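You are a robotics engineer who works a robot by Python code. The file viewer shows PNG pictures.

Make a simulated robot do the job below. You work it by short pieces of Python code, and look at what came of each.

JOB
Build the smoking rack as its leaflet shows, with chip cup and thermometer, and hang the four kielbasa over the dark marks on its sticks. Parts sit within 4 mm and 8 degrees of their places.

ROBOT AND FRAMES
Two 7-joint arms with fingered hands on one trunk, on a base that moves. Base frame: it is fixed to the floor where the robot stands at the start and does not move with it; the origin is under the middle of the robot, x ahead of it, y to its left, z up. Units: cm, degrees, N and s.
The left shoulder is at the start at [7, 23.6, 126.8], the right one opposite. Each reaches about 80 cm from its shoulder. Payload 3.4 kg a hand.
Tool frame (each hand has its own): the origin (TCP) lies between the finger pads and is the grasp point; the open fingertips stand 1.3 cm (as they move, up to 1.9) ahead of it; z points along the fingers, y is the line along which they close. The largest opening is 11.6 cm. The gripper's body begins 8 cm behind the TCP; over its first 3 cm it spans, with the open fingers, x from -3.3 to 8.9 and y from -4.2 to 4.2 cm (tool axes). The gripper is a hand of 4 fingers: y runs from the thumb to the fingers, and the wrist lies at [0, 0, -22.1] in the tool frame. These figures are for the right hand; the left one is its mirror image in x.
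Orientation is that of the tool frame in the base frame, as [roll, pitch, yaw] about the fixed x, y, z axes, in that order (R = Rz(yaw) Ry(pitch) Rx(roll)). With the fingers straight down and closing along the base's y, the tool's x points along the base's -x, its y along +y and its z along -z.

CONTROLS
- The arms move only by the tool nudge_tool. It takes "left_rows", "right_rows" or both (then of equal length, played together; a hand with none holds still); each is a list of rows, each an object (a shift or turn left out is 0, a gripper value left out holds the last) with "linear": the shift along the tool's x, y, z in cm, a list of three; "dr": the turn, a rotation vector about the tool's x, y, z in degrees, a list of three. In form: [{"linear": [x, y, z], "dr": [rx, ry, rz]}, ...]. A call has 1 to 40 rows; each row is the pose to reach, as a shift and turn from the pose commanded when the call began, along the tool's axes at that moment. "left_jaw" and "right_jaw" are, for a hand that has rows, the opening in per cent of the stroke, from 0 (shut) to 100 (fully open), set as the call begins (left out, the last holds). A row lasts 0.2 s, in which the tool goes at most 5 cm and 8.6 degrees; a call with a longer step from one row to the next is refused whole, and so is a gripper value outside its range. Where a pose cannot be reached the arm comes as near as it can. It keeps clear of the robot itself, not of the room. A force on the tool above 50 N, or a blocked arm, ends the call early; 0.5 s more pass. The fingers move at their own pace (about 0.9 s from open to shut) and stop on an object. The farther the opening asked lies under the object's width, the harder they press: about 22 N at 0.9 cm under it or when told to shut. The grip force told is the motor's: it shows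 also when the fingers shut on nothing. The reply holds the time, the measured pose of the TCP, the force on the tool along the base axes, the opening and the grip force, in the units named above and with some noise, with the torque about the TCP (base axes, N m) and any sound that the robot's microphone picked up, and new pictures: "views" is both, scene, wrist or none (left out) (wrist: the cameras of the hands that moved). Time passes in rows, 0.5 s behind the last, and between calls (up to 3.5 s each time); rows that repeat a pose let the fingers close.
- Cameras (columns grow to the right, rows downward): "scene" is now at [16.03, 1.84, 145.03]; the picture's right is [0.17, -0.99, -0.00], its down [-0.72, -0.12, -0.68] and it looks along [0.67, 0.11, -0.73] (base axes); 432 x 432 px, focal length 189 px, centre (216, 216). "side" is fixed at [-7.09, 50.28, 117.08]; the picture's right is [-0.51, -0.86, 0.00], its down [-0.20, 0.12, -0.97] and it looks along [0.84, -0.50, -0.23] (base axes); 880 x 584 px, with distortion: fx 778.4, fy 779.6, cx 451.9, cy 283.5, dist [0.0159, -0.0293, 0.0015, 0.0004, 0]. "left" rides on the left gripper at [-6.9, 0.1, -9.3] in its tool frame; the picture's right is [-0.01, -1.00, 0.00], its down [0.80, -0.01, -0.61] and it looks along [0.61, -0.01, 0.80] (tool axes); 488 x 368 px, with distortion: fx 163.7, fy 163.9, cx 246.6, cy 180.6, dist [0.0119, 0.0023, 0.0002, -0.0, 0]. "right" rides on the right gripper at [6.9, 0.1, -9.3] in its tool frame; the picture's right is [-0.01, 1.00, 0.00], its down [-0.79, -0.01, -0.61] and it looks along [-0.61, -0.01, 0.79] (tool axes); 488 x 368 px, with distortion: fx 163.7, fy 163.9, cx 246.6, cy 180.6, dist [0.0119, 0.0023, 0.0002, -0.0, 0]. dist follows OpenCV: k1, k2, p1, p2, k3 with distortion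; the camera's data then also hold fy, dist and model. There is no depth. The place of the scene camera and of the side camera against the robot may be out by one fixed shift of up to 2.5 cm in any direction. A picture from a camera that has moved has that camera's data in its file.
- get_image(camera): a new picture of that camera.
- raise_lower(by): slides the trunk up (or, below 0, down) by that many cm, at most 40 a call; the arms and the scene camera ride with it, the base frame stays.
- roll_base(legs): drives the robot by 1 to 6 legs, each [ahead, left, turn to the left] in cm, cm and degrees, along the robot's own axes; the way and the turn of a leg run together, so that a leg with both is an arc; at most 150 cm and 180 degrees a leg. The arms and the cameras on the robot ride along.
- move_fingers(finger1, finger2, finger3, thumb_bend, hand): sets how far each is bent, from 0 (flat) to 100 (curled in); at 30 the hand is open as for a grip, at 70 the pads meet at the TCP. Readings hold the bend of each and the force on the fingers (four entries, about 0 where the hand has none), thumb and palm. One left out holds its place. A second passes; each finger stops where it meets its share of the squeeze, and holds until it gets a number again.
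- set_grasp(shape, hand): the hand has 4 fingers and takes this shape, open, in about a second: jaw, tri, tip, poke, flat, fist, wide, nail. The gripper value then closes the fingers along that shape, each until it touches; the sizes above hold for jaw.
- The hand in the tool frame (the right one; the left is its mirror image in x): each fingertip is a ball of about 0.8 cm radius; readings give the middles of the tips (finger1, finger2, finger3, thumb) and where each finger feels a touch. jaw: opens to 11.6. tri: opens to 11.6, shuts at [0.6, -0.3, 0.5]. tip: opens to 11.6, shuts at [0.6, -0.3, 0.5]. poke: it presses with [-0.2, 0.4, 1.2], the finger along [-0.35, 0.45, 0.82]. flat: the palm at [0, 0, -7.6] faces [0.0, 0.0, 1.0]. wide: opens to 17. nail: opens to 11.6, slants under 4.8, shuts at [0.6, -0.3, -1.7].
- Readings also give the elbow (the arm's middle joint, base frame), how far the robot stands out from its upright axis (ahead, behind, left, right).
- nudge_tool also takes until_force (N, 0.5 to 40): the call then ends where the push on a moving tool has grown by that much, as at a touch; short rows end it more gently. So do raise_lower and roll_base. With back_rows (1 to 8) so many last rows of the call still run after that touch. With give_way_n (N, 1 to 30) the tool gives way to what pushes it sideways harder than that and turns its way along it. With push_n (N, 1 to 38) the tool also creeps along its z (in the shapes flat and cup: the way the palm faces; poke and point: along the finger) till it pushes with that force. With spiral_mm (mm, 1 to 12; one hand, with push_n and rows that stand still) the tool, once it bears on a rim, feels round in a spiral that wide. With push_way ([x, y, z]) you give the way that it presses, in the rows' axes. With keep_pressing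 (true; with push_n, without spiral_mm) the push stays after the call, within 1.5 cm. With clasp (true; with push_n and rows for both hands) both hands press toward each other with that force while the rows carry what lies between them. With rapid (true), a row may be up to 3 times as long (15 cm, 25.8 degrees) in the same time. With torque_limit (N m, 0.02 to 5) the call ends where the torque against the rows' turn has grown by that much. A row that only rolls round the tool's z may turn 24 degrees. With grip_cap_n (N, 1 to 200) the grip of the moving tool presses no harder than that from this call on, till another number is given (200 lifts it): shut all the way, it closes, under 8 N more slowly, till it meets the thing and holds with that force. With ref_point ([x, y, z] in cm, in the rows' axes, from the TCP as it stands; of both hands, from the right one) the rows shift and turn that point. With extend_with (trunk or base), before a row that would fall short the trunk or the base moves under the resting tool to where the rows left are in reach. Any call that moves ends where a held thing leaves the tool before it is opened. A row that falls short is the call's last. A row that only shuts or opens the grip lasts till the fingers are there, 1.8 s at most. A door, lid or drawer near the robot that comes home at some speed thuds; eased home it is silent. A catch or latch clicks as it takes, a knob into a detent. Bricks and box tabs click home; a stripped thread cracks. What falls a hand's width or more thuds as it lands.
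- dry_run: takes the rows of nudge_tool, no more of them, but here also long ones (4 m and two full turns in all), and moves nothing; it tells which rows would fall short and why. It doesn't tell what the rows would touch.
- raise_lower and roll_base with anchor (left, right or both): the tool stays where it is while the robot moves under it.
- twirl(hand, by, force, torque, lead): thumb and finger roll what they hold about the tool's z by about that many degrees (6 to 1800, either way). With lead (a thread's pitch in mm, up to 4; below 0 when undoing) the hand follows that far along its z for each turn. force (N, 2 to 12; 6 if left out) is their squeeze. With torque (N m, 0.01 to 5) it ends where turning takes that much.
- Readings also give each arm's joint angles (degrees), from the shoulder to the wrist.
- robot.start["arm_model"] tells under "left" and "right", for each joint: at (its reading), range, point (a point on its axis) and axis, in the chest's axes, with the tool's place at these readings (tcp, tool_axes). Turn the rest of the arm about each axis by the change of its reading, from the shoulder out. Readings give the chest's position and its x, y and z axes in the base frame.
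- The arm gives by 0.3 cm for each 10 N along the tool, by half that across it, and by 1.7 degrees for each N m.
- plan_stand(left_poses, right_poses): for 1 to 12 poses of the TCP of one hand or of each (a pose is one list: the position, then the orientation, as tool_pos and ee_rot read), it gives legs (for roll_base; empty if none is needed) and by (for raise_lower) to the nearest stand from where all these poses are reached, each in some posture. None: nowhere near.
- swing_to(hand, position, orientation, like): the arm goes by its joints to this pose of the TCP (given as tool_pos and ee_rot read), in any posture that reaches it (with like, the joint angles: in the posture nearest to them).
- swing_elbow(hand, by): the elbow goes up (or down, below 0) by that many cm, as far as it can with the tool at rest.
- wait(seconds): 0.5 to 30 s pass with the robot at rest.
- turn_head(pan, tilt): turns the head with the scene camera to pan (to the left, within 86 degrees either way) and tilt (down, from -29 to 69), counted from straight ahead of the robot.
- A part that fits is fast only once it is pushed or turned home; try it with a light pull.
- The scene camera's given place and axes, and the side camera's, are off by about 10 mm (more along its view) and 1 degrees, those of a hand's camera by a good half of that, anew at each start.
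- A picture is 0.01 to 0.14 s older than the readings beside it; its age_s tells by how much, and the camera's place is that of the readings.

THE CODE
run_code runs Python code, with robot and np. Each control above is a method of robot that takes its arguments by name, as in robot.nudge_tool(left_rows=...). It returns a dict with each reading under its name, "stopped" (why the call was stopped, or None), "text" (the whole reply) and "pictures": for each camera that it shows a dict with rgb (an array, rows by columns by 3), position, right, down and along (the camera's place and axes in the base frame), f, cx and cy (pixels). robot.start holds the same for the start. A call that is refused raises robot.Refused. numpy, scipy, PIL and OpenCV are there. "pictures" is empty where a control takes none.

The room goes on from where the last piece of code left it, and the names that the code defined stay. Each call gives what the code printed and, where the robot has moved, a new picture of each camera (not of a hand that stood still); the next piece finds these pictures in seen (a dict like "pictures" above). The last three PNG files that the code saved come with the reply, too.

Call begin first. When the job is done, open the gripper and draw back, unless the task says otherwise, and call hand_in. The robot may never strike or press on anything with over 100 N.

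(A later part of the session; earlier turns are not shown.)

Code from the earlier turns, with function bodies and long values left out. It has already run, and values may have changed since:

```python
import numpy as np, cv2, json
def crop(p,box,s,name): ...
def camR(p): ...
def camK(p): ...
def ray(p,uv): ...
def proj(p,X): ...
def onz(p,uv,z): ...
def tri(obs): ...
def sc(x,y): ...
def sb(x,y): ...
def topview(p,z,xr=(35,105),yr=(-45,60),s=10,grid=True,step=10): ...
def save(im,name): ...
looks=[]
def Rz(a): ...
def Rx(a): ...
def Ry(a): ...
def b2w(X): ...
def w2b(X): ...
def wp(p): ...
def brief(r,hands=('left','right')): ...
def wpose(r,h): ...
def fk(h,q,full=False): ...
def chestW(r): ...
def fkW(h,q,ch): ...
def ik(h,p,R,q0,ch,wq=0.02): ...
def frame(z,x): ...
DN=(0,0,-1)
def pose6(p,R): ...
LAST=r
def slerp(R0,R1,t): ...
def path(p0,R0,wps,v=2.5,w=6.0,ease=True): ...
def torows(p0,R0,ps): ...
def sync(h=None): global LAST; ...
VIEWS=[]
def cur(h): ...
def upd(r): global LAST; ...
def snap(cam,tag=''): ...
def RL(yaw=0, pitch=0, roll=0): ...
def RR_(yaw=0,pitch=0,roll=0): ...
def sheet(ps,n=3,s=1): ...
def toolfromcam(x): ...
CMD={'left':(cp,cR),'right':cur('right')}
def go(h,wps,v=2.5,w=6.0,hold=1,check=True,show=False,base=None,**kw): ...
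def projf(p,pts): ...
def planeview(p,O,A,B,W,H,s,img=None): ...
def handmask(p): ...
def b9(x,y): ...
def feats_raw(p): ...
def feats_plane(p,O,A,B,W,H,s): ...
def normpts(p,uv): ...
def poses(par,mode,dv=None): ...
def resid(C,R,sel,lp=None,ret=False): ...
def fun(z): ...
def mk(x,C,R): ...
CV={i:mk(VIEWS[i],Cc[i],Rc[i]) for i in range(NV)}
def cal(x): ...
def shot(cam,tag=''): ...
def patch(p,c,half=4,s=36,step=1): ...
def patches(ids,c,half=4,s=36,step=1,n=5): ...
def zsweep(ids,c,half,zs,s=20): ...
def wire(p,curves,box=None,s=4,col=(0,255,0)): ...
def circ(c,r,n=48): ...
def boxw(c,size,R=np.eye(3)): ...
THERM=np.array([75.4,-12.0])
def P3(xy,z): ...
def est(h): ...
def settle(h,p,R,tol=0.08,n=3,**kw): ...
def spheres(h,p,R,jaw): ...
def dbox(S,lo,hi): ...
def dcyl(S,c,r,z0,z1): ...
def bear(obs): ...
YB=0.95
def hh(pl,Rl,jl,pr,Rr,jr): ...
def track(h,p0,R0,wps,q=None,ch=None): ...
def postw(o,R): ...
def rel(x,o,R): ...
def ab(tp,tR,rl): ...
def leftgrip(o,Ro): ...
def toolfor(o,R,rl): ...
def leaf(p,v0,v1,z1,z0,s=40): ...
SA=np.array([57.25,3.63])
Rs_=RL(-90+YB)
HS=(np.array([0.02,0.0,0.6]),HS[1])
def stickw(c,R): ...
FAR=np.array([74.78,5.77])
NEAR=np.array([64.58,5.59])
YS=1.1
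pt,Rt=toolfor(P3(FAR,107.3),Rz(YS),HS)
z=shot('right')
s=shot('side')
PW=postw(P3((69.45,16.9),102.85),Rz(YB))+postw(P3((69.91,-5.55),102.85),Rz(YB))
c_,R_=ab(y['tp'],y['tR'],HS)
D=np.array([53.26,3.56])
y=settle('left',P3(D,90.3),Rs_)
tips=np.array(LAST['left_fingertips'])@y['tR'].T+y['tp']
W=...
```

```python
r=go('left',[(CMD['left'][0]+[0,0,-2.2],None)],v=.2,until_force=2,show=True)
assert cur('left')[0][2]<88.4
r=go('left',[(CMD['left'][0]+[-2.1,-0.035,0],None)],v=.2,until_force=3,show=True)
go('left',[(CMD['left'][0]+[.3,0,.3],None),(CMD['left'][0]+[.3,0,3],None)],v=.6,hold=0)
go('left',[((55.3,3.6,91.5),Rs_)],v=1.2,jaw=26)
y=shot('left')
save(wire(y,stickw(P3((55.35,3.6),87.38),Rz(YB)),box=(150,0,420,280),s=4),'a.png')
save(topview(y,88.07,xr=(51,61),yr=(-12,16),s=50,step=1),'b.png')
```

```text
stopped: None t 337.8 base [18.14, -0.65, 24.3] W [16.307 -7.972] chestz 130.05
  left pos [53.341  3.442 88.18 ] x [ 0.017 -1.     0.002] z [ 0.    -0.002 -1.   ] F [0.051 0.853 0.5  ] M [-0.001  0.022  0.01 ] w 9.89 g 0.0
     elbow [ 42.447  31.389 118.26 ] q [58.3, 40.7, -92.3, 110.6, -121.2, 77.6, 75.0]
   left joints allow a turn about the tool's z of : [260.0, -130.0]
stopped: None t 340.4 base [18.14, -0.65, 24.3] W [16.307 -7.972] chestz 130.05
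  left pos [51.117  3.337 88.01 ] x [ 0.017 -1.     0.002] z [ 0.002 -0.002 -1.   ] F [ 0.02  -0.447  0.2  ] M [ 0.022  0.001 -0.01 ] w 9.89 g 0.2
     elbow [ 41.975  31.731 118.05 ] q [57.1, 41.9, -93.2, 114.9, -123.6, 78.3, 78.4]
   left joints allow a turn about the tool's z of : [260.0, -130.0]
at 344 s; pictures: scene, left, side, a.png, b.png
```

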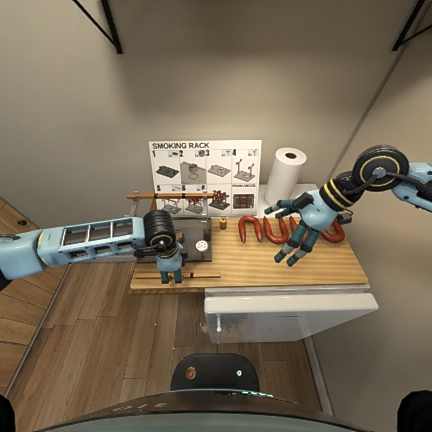

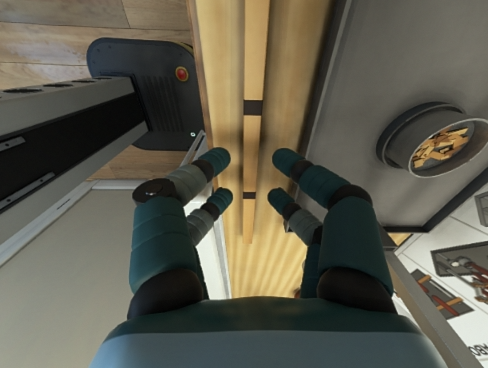

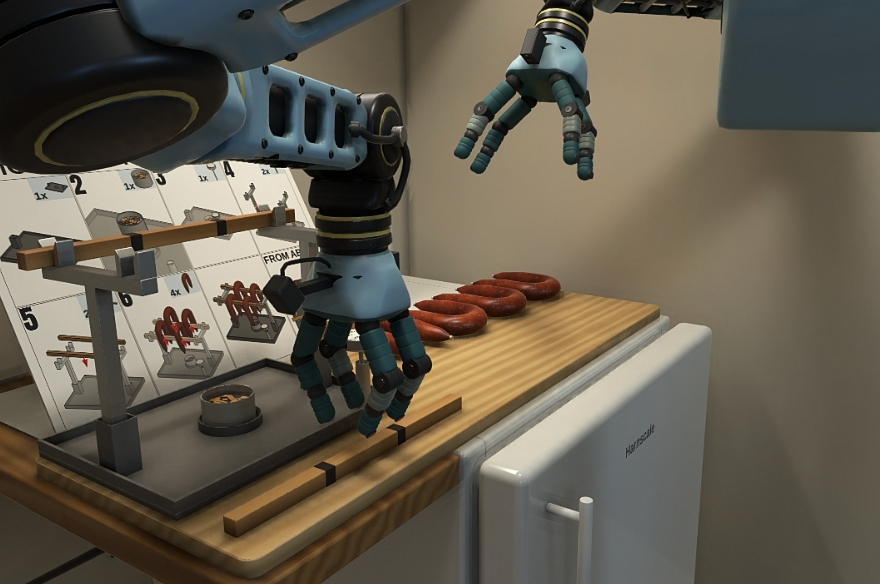

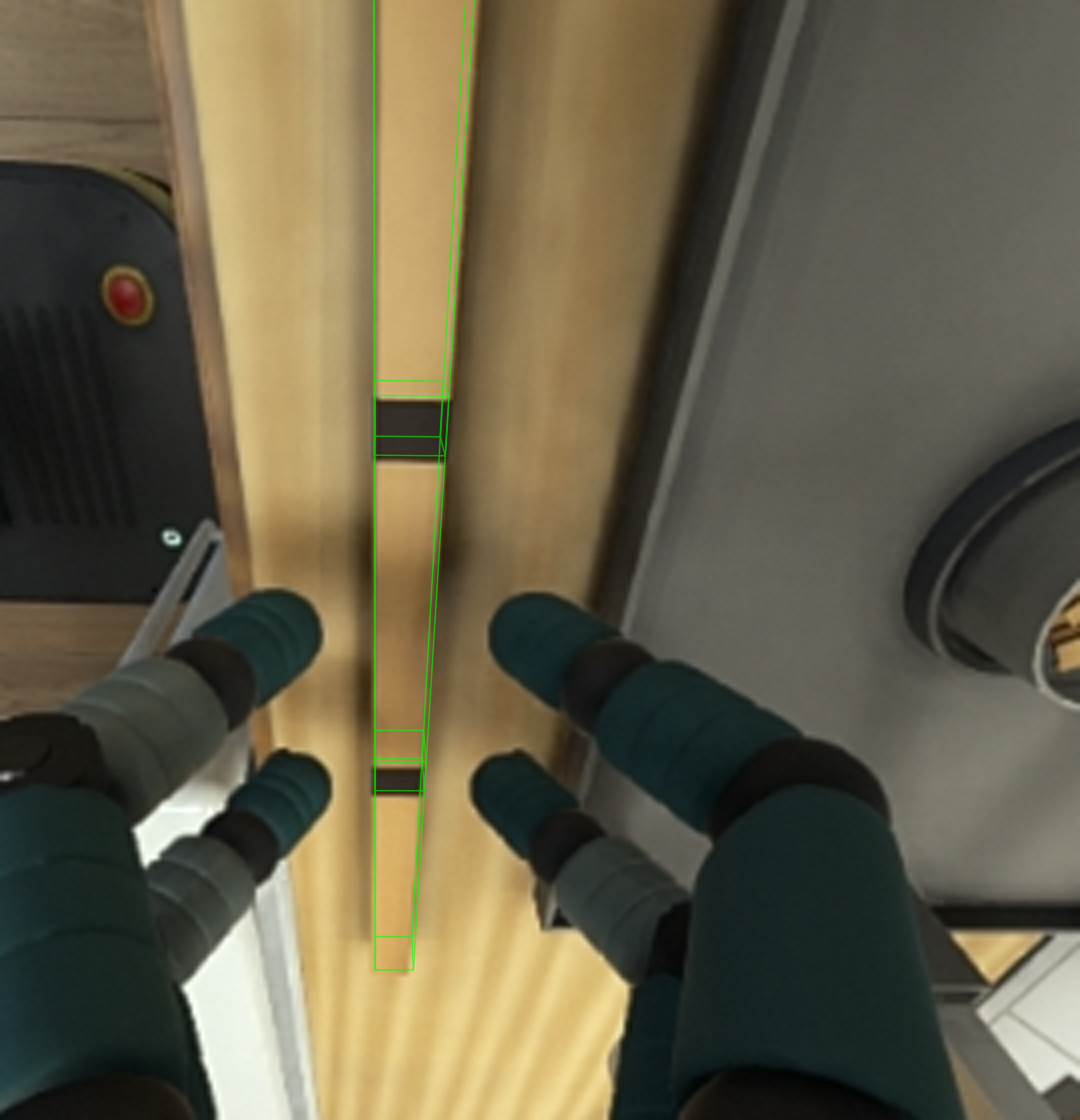

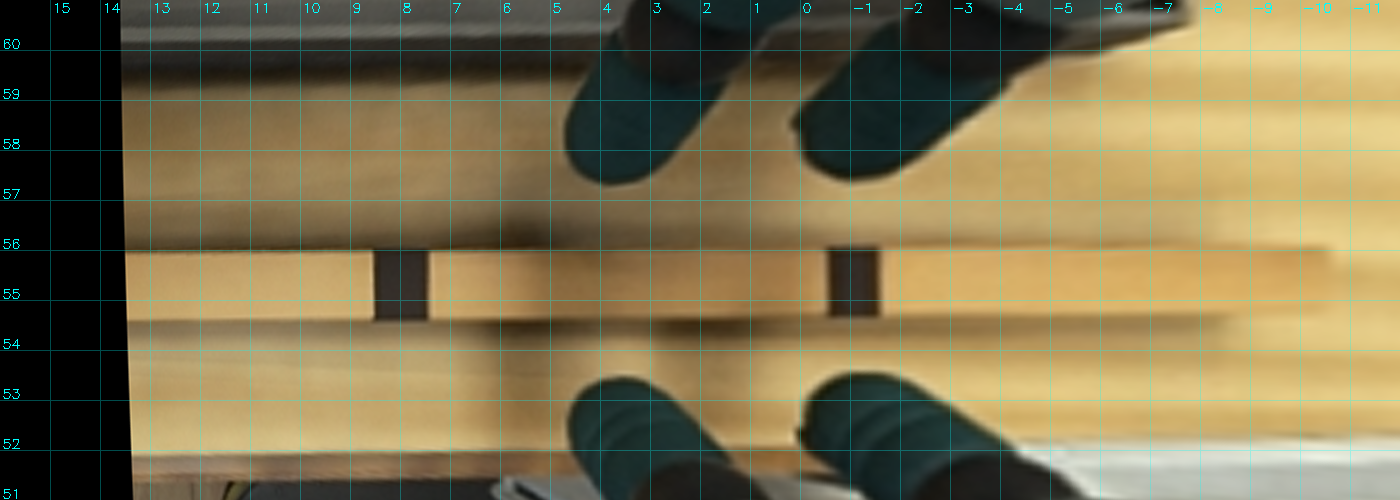

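```python
SA=np.array([55.33,3.48])
go('left',[(CMD['left'][0]+[0.03,-.1,-1.8],None)],v=.8)
y=settle('left',P3(SA,89.7),Rs_)
r=go('left',[(CMD['left'][0]+[0,0,-2.0],None)],v=.2,until_force=2)
assert cur('left')[0][2]<88.3
r=go('left',[(CMD['left'][0]+[0,0,0.03],None)],hold=7,jaw=0,grip_cap_n=14,show=True); print(r['left_finger forces'])
assert min(np.array(r['left_finger forces'])[[0,1,2,4]])>7
yg=shot('left'); HS2=rel(yg,P3(SA,87.38),Rz(YB)); print(HS2)
r=go('left',[(CMD['left'][0]+[0,0,3],None)],v=.5,hold=0)
HS=(np.array([HS2[0][0],0.0,0.6]),HS2[1])
pt,Rt=toolfor(P3(NEAR,107.3),Rz(YS),HS)
go('left',[((55,5.5,100),None),((55,5.6,110),Rt),((pt[0],pt[1],110),Rt),(pt,Rt)],v=1.8)
y=settle('left',pt,Rt)
W=stickw(*ab(y['tp'],y['tR'],HS))
save(wire(shot('side'),W+PW,box=(0,160,420,310),s=3.5),'b.png');save(wire(y,W+PW,box=(170,0,370,280),s=4),'a.png')
```

```text
settled err [-0.078  0.031 -0.028] [ 0.074 -0.027 -0.047]
stopped: stopped in row 11 (left hand): the force on the tool changed by as much as was asked; the commanded pose now lies on the row's line, as far along as the tool got t 347.5 base [18.14, -0.65, 24.3] W [16.307 -7.972] chestz 130.04
  left pos [55.361  3.429 88.13 ] x [ 0.017 -1.     0.002] z [ 0.    -0.002 -1.   ] F [-0.711 -0.121  0.1  ] M [0.013 0.005 0.01 ] w 2.97 g 0.1
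     elbow [ 42.999  30.76  118.14 ] q [58.4, 39.1, -90.5, 106.4, -119.9, 77.8, 71.8]
   left joints allow a turn about the tool's z of : [250.0, -130.0]
   stopped in row 11 (left hand) : the force on the tool changed by as much as was asked; the commanded pose now lies on the row's line, as far along as the tool got
stopped: None t 349.9 base [18.14, -0.65, 24.3] W [16.307 -7.972] chestz 130.05
  left pos [55.339  3.428 88.15 ] x [ 0.017 -1.     0.002] z [ 0.    -0.002 -1.   ] F [ 0.721 -0.102  0.9  ] M [-0.001  0.022  0.02 ] w 1.1 g 14.2
     elbow [ 42.999  30.76  118.14 ] q [58.3, 39.1, -90.4, 106.4, -119.9, 77.8, 71.8]
   left_mean force : [0.27, 0.12, 0.06]
   left_touch : [[-1.92, 0.68, 0.44], [1.89, 0.67, 0.36], [1.84, -0.71, 0.36], [-1.92, -0.71, 0.41]]
   right_mean force : [0.15, -0.18, 0.06]
   left joints allow a turn about the tool's z of : [250.0, -130.0]
[13.4, 12.8, 12.7, 0.0, 13.5, 0.1]
(array([0.021, 0.057, 0.727]), array([[ 0.001, -1.   ,  0.002],
       [-1.   , -0.001,  0.   ],
       [-0.   , -0.002, -1.   ]]))
settled err [0.11  0.028 0.031] [-0.106  0.041  0.152]
at 357 s; pictures: scene, left, side, b.png, a.png
```

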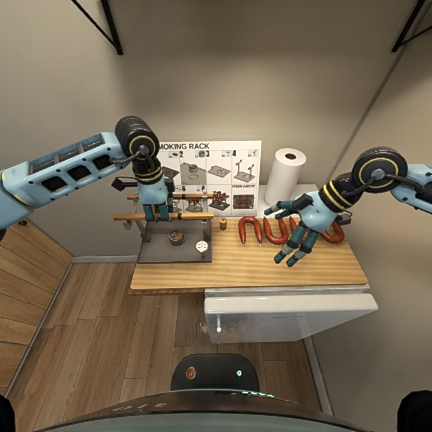

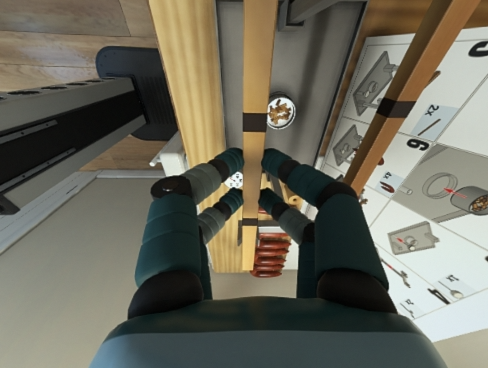

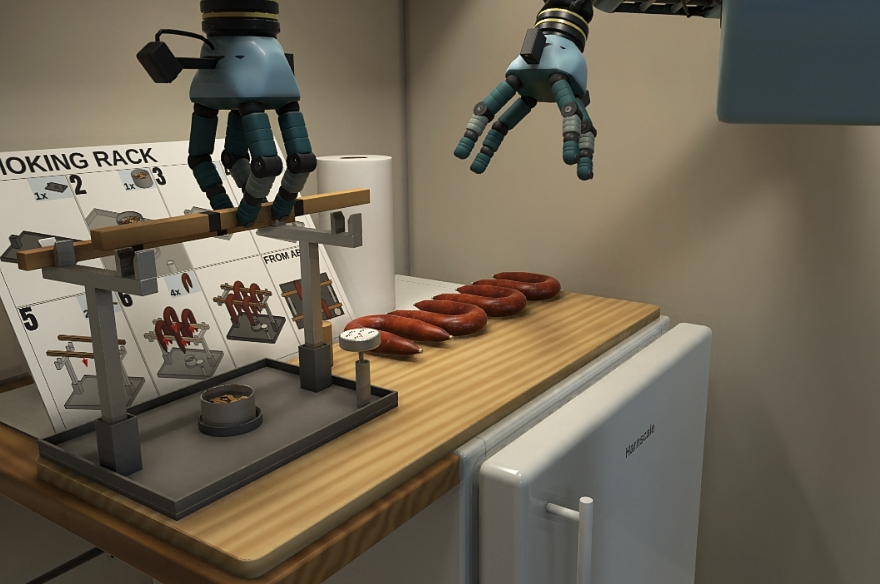

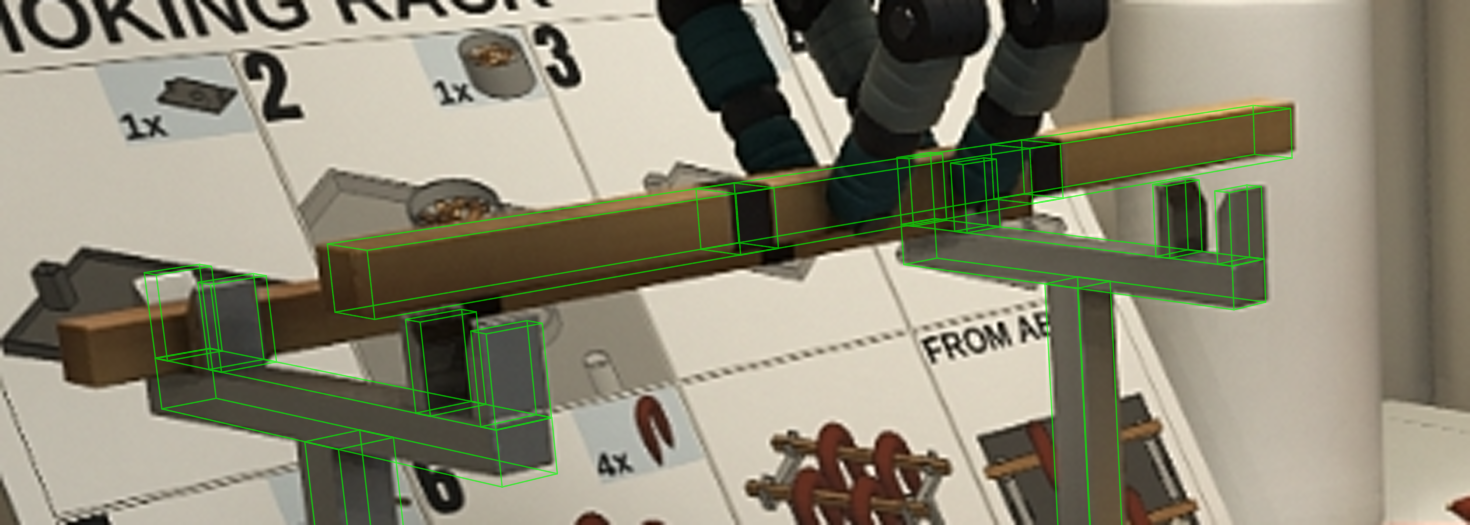

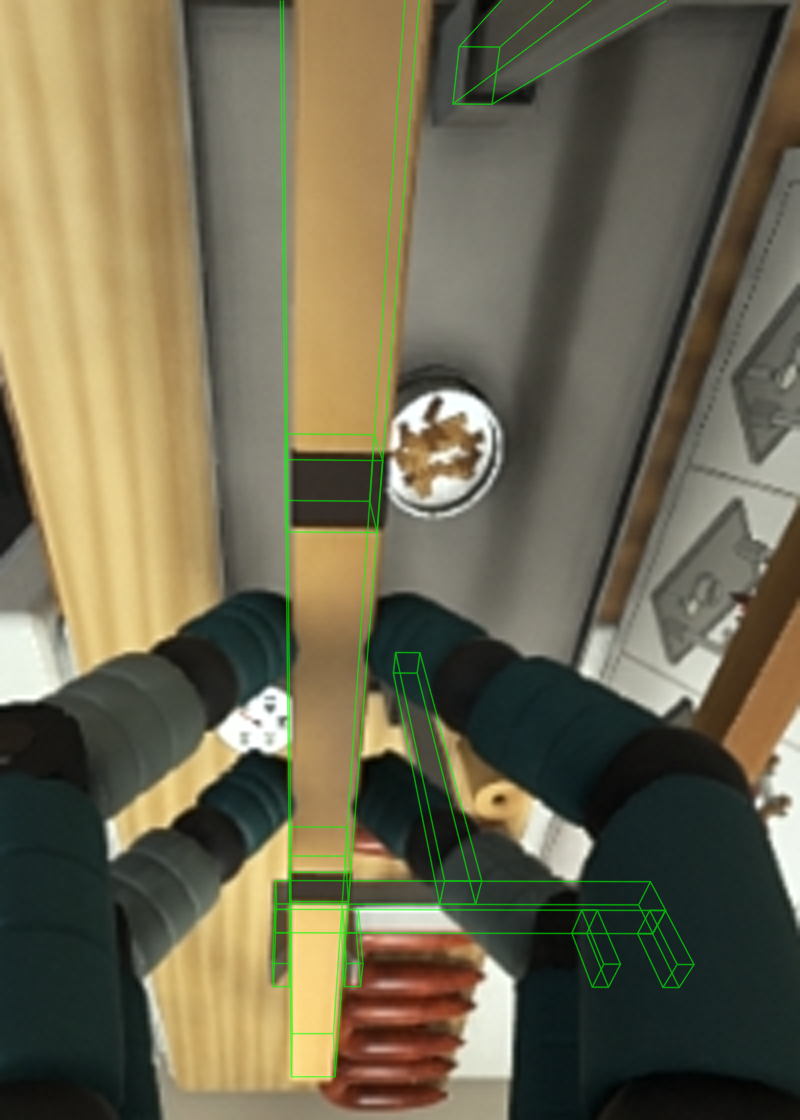

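```python
r=go('left',[(CMD['left'][0]+[0.1,-0.06,-.3],None),(CMD['left'][0]+[0.1,-0.06,-3.2],None)],v=.2,until_force=2.5,show=True)
y=shot('left'); c_,R_=ab(y['tp'],y['tR'],HS); print(c_,R_)
save(wire(shot('side'),stickw(c_,R_),box=(0,160,420,310),s=3.5),'b.png')
```

```text
stopped: stopped in row 17 (left hand): the force on the tool changed by as much as was asked; the commanded pose now lies on the row's line, as far along as the tool got t 360.5 base [18.14, -0.65, 24.3] W [16.307 -7.972] chestz 130.37
  left pos [ 64.679   5.575 105.35 ] x [ 0.019 -1.    -0.   ] z [ 0.  0. -1.] F [-0.183  0.081  0.5  ] M [0.036 0.006 0.   ] w 1.05 g 13.9
     elbow [ 46.301  29.793 125.09 ] q [75.2, 37.7, -76.7, 98.2, -101.1, 95.5, 59.8]
   left_touch : [[-1.91, 0.71, 0.43], [1.87, 0.67, 0.45], [1.83, -0.69, 0.41], [-1.89, -0.74, 0.45]]
   left joints allow a turn about the tool's z of : [230.0, -110.0]
   stopped in row 17 (left hand) : the force on the tool changed by as much as was asked; the commanded pose now lies on the row's line, as far along as the tool got
[ 64.664   5.553 104.8  ] [[ 1.    -0.018  0.   ]
 [ 0.018  1.    -0.003]
 [-0.     0.003  1.   ]]
at 361 s; pictures: scene, left, side, b.png
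```

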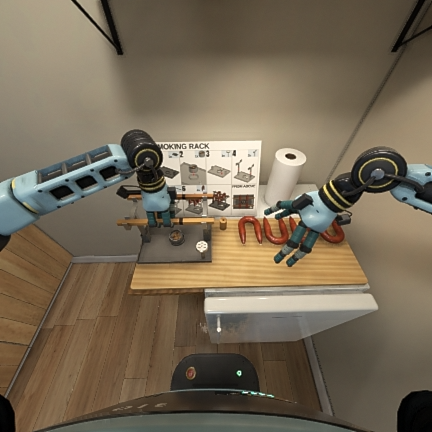

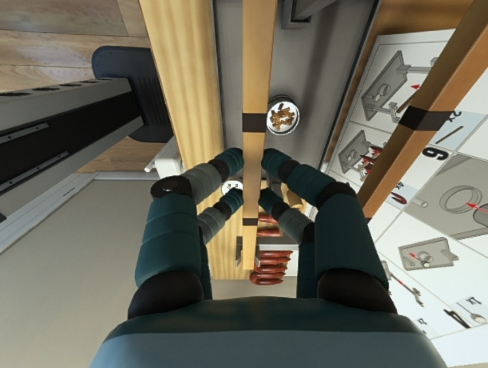

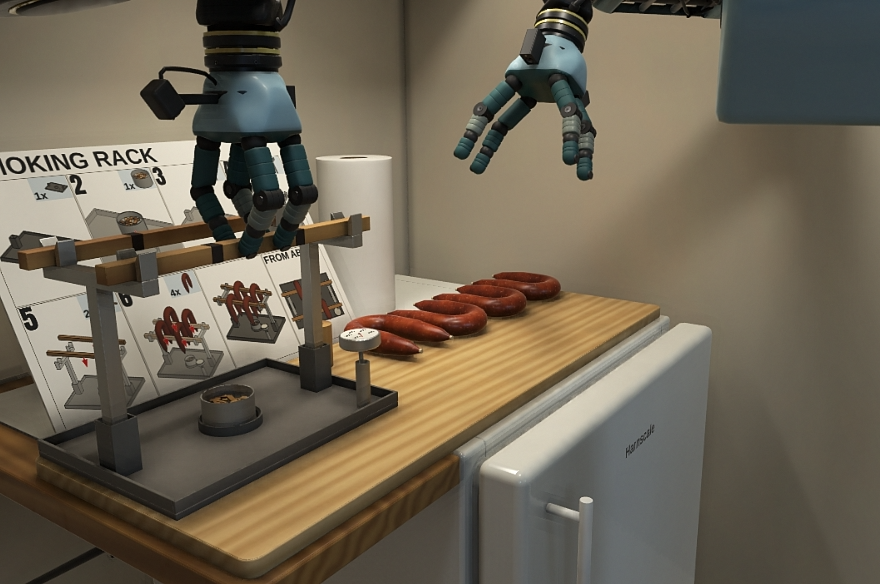

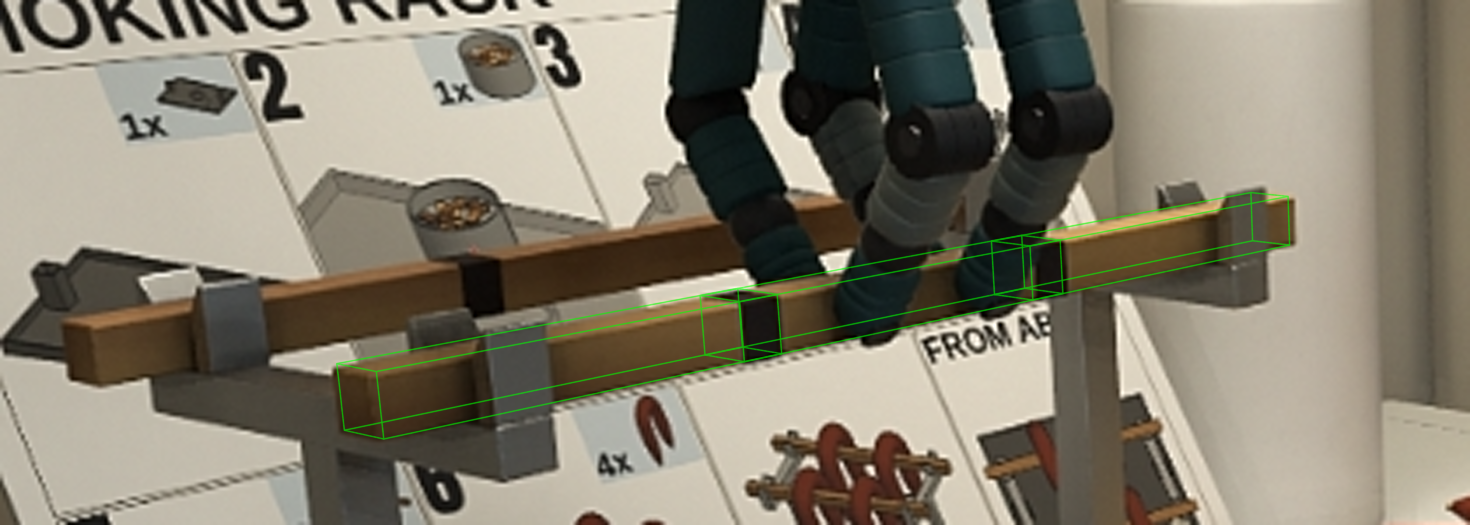

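```python
go('left',[(None,None)],hold=4,jaw=26)
go('left',[(CMD['left'][0]+[0,0,5],None)],v=1,hold=0)
go('left',[((69.5,2,116),RL(-90))],jaw=100); y1=shot('left')
go('left',[((65,5.7,116),RL(-180))]); y2=shot('left')
go('right',[((72,-25,101),RR_(0))]) if False else None
save(np.vstack([topview(p,105.45,xr=(61,79),yr=(-11,23),s=36,step=1) for p in (y1,y2)]),'a.png')
save(np.vstack([np.hstack([topview(p,88.05,xr=(64,82),yr=(-38,-15),s=32,step=1) for p in ps]) for ps in ([CV[1],CV[18]],[CV[21],CV[23]])]),'b.png')
```

```text
at 369 s; pictures: scene, left, side, a.png, b.png
```

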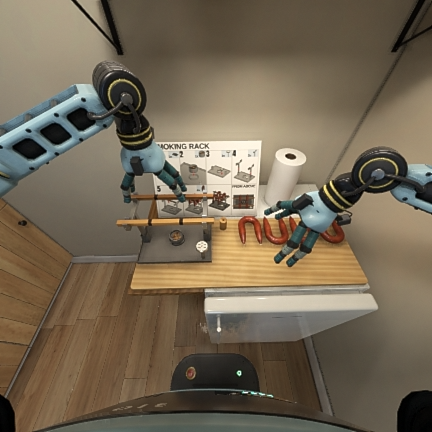

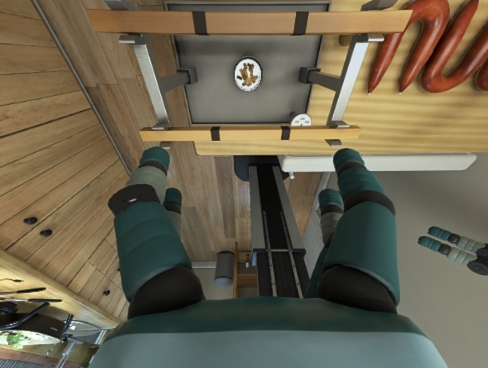

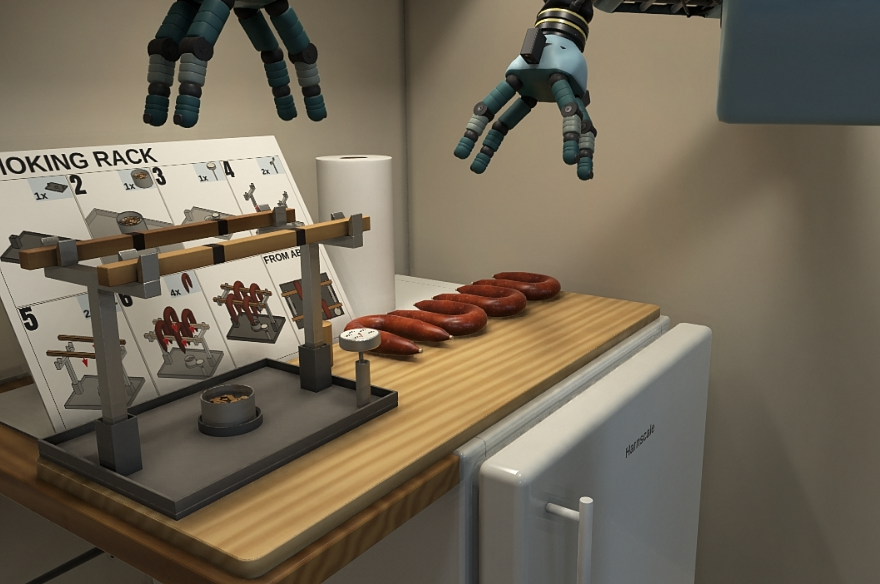

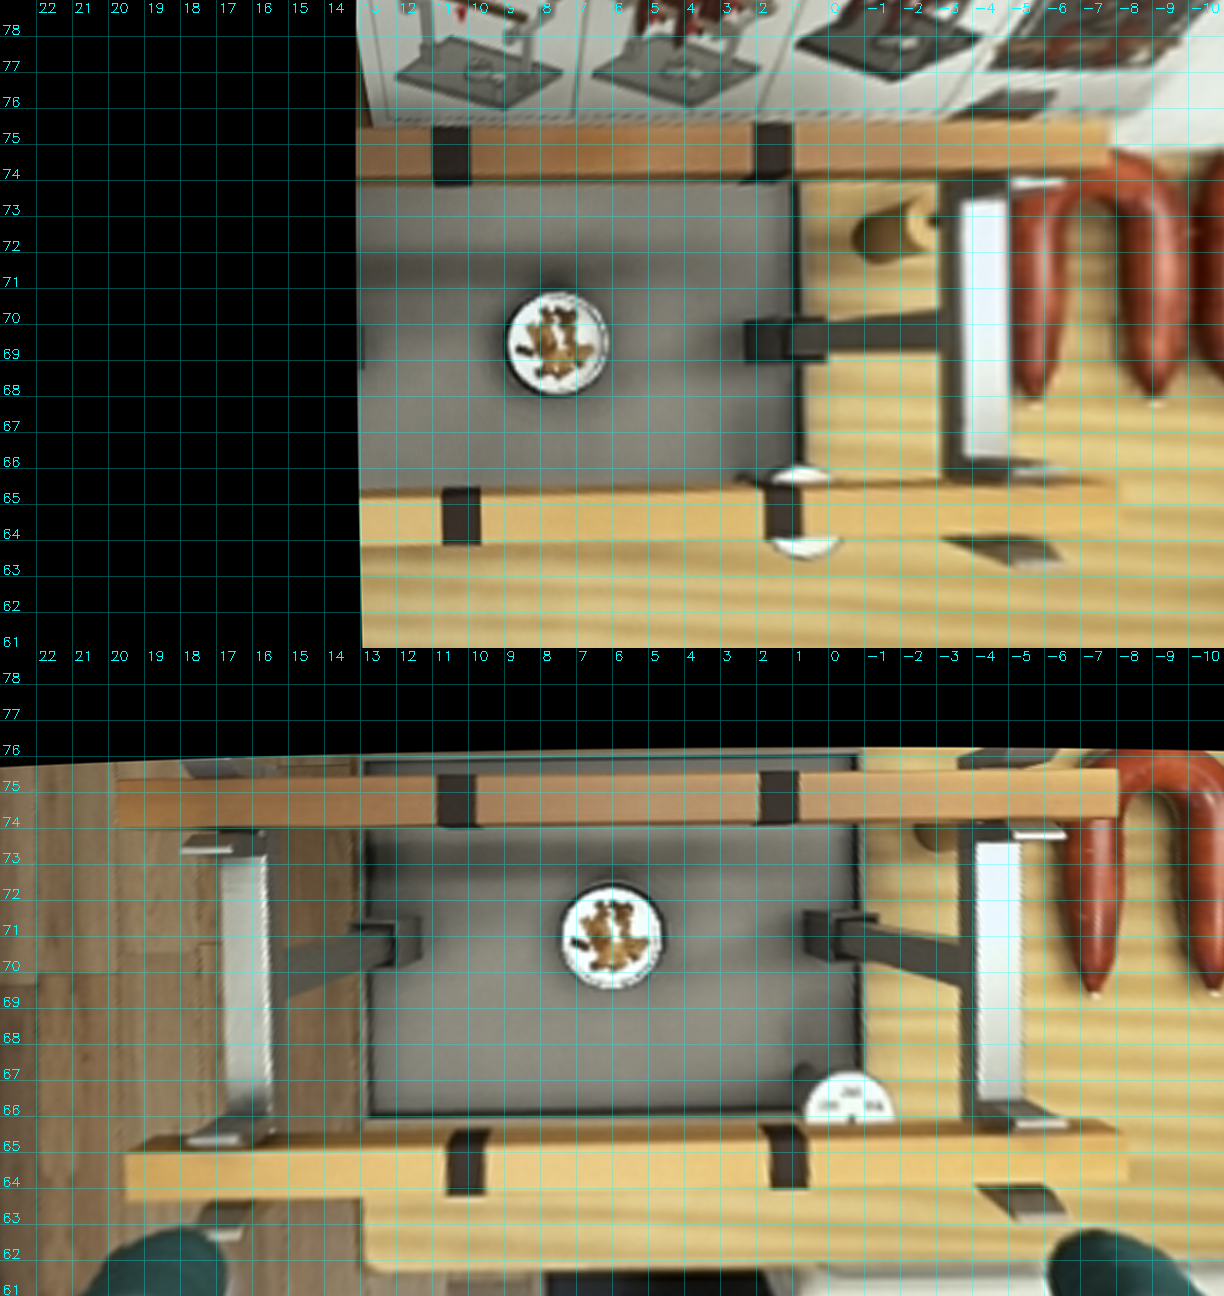

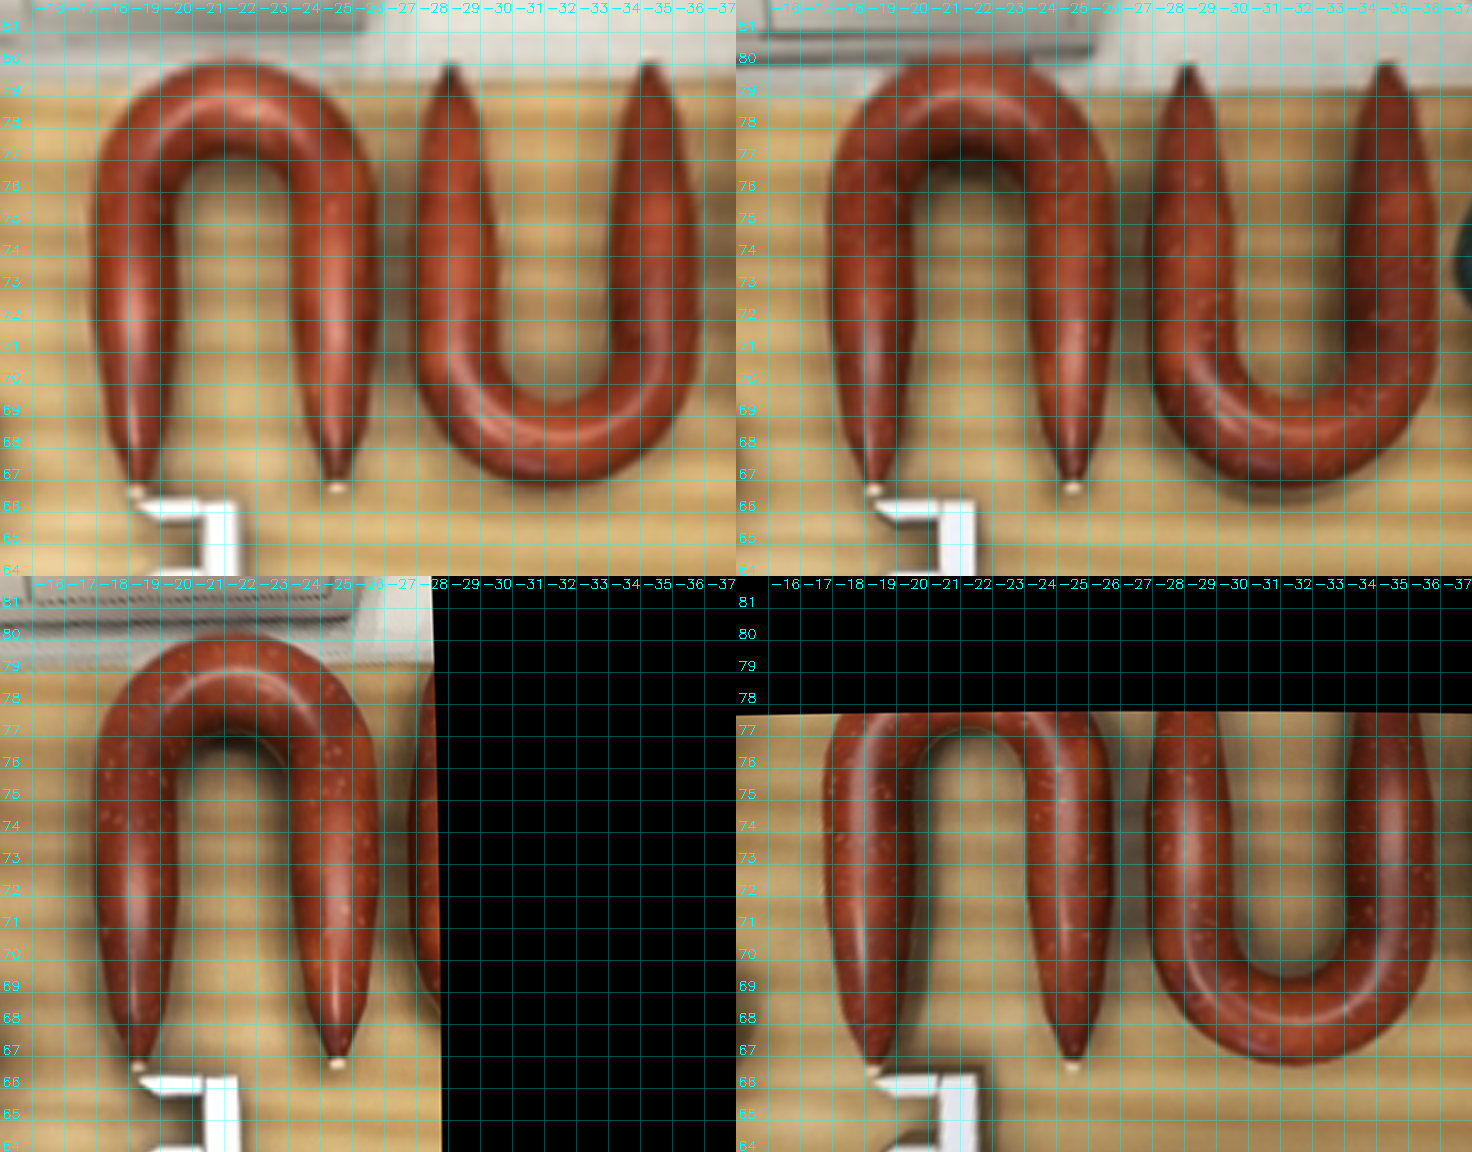

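```python
RB=3.13;RT=1.3
def sausage_line():
    L=[];S=np.array([8.9,8.6,8.2,7,5,3.3,0]);rr=np.array([.2,.35,.55,.9,1.17,1.3,1.3])
    for s_,r_ in zip(S,rr): L.append([-RB,0,-s_,r_])
    for t in np.linspace(np.pi,0,15)[1:-1]: L.append([RB*np.cos(t),0,RB*np.sin(t),RT])
    for s_,r_ in zip(S[::-1],rr[::-1]): L.append([RB,0,-s_,r_])
    return np.array(L)
SL=sausage_line()
def sausw(p,o,R):
    # outline as seen from camera p; R cols: across, normal, up
    C=SL[:,:3]@R.T+o; T=np.gradient(C,axis=0);T/=np.linalg.norm(T,axis=1)[:,None]
    Vw=C-p['position'];N=np.cross(T,Vw);N/=np.linalg.norm(N,axis=1)[:,None]+1e-9
    return [C+N*SL[:,3:],C-N*SL[:,3:]]
def sframe(up,n): 
    up=np.array(up,float);n=np.array(n,float);return np.stack([np.cross(n,up),n,up],1)
SAUS=[(np.array([75.65,-22.3,88.0]),Rz(YB)@sframe((1,0,0),(0,0,1))),(np.array([71.25,-32.25,88.0]),Rz(YB)@sframe((-1,0,0),(0,0,1))),(np.array([71.42,-42.85,88.0]),Rz(YB)@sframe((-1,0,0),(0,0,1))),(np.array([71.6,-53.45,88.0]),Rz(YB)@sframe((-1,0,0),(0,0,1)))]
p=CV[1];save(wire(p,sum([sausw(p,*s_) for s_ in SAUS],[]),s=7),'a.png')
def rgrip(o,R,s_=2.8,dz=.38):
    side=R[:,0]*(1 if R[1,0]>0 else -1)
    return o+side*RB-R[:,2]*s_+[0,0,dz],frame(DN,-R[:,2])
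for s_ in (2.6,3.2):
  for jaw,off in((33,0),(31,-.15)):
    pg,Rg=rgrip(*SAUS[0],s_); S=spheres('right',pg+[0,off,0],Rg,jaw); print(s_,jaw,pg,'stand',dcyl(S,THERM,1.38,86,91.65))
# shelf from the right camera pictures
for i in range(len(VIEWS)):
    if VIEWS[i]['cam']=='right' and abs(VIEWS[i]['tp'][1]+16)<.5 and VIEWS[i]['tp'][2]>103: last=i
q=CV[last]; l0=wp(looks[0]); sc_=shot('scene')
print('bracket foot',tri([(q,(106,266)),(l0,(170,235)),(sc_,(121,52))]))
r=robot.turn_head(pan=0,tilt=0); l2=wp(r['pictures']['scene']); r=upd(robot.turn_head(pan=0,tilt=45))
save(cv2.resize(l2['rgb'],None,fx=2,fy=2),'b.png')
```

```text
2.6 33 [ 72.998 -19.214  88.38 ] stand 0.23584478062472902
2.6 31 [ 72.998 -19.214  88.38 ] stand 0.3796954142293594
3.2 33 [ 72.399 -19.223  88.38 ] stand 0.4136129033296161
3.2 31 [ 72.399 -19.223  88.38 ] stand 0.5550341661524048
bracket foot (array([105.173,  19.715, 136.69 ]), [1.6, 2.0, 2.6])
at 372 s; pictures: scene, side, a.png, b.png
```

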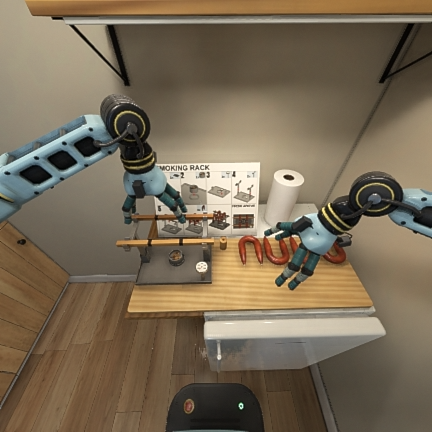

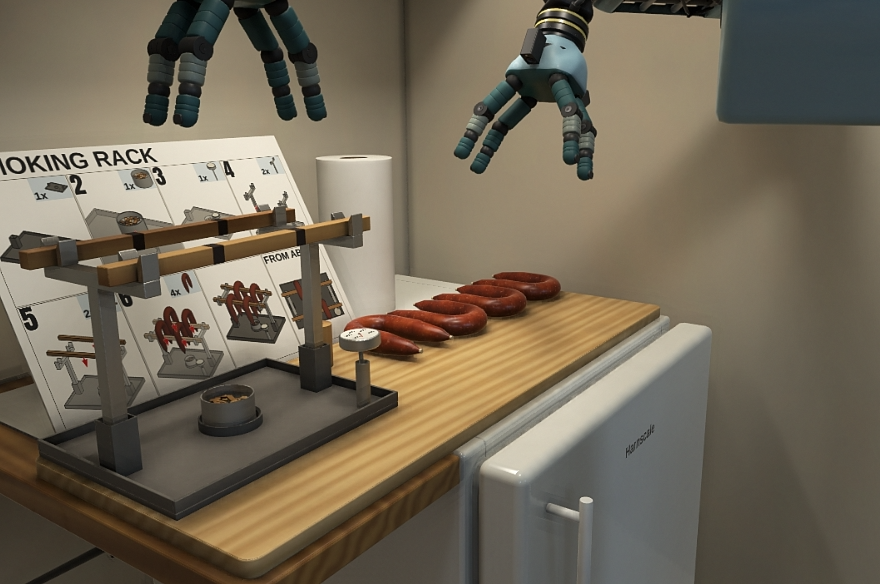

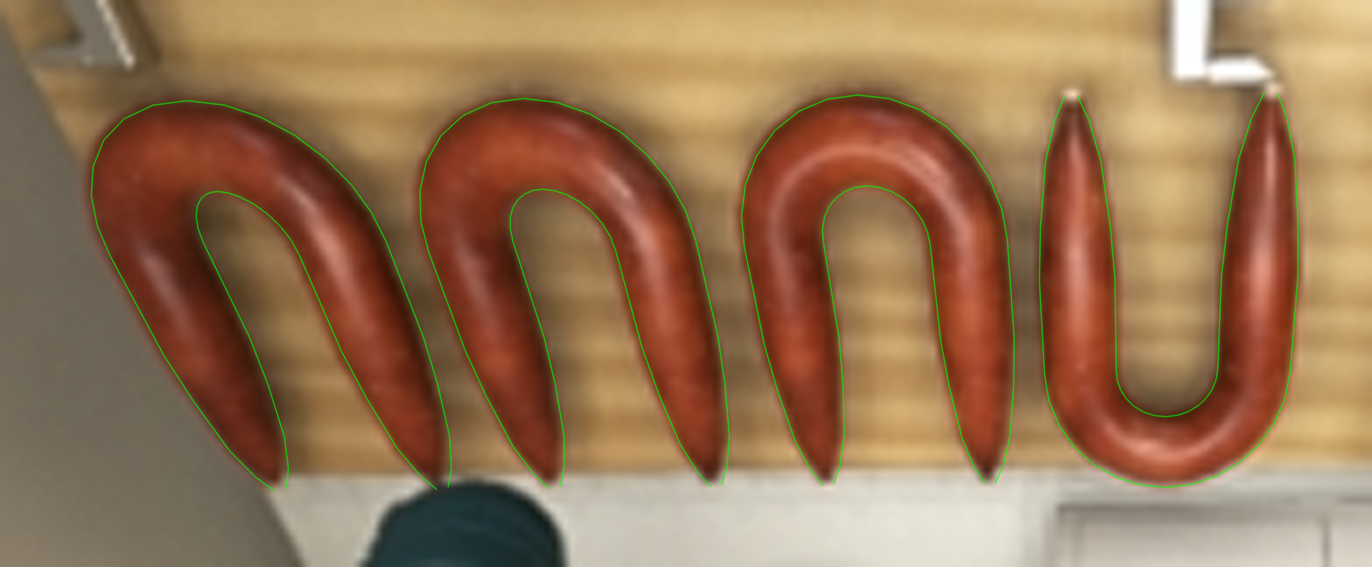

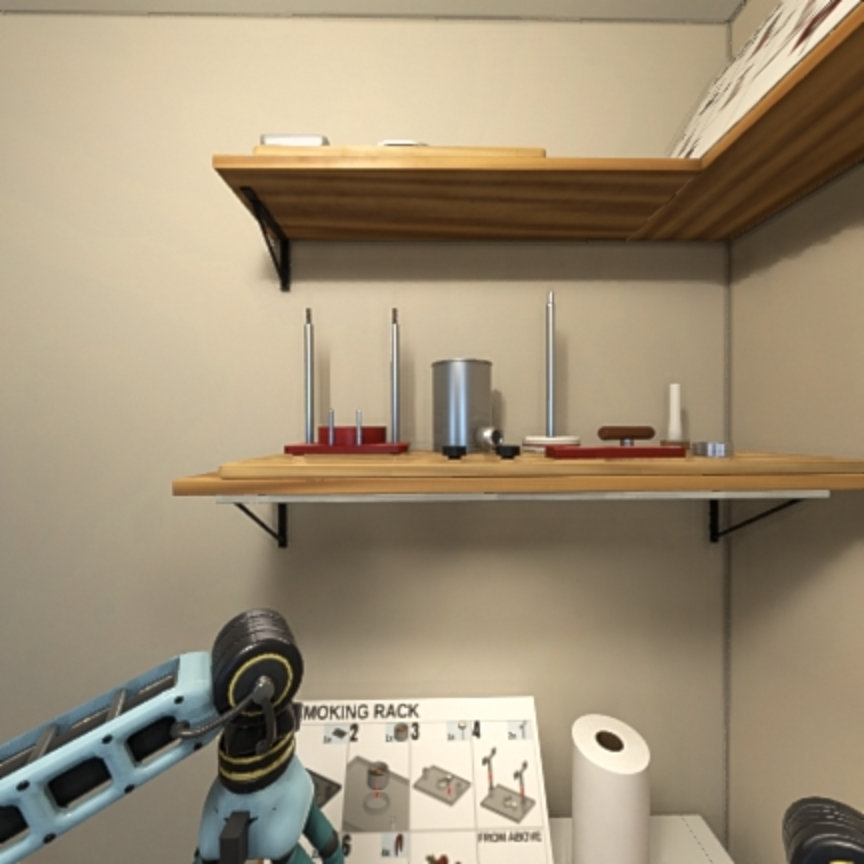

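```python
l3=wp(r['pictures']['scene'])
print(l2['position'],l3['position'],l0['position'])
print('shelf corner',tri([(l2,(86.3,247.6)),(l0,(141,206))]),'strip',tri([(l2,(108.3,251.3)),(l0,(157,210)),(l3,(55,21))]))
pg,Rg=rgrip(*SAUS[0],3.0); pg=pg+[0,-.15,0]
go('right',[((66,-22,104),RR_(50)),(pg+[0,0,11],Rg)],jaw=31)
go('right',[(pg+[0,0,5.5],Rg)],v=1.2)
x=settle('right',pg+[0,0,5.5],Rg); brief(LAST,('right',))
save(wire(x,sausw(x,*SAUS[0])+[circ(P3(THERM,91.6),1.35)],box=(120,20,400,260),s=4),'a.png')
```

```text
[ 34.769  -8.179 158.92 ] [ 32.714  -8.173 149.03 ] [ 18.22   -2.201 154.19 ]
shelf corner (array([ 77.561,  21.215, 151.82 ]), [1.1, 0.8]) strip (array([ 76.613,  16.454, 150.443]), [4.5, 1.8, 8.9])
OFF by [ 0.299 -0.311  0.16 ]
OFF by [ 0.292 -0.458  0.209]
OFF by [ 0.331 -0.265  0.183]
settled err [-0.025 -0.01   0.076] [-0.296 -0.102  0.08 ]
stopped: None t 380.4 base [18.14, -0.65, 24.3] W [16.307 -7.972] chestz 130.4
  right pos [ 72.685 -19.346  93.83 ] x [-1.    -0.014  0.002] z [-0.002  0.005 -1.   ] F [-0.152  0.396 -0.1  ] M [ 0.018 -0.008  0.02 ] w 3.63 g 0.1
     elbow [ 48.777 -38.06  123.36 ] q [74.7, 19.1, -91.8, 62.0, -99.6, 77.0, 133.2]
   right joints allow a turn about the tool's z of : [40.0, -300.0]
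at 380 s; pictures: scene, right, side, a.png
```

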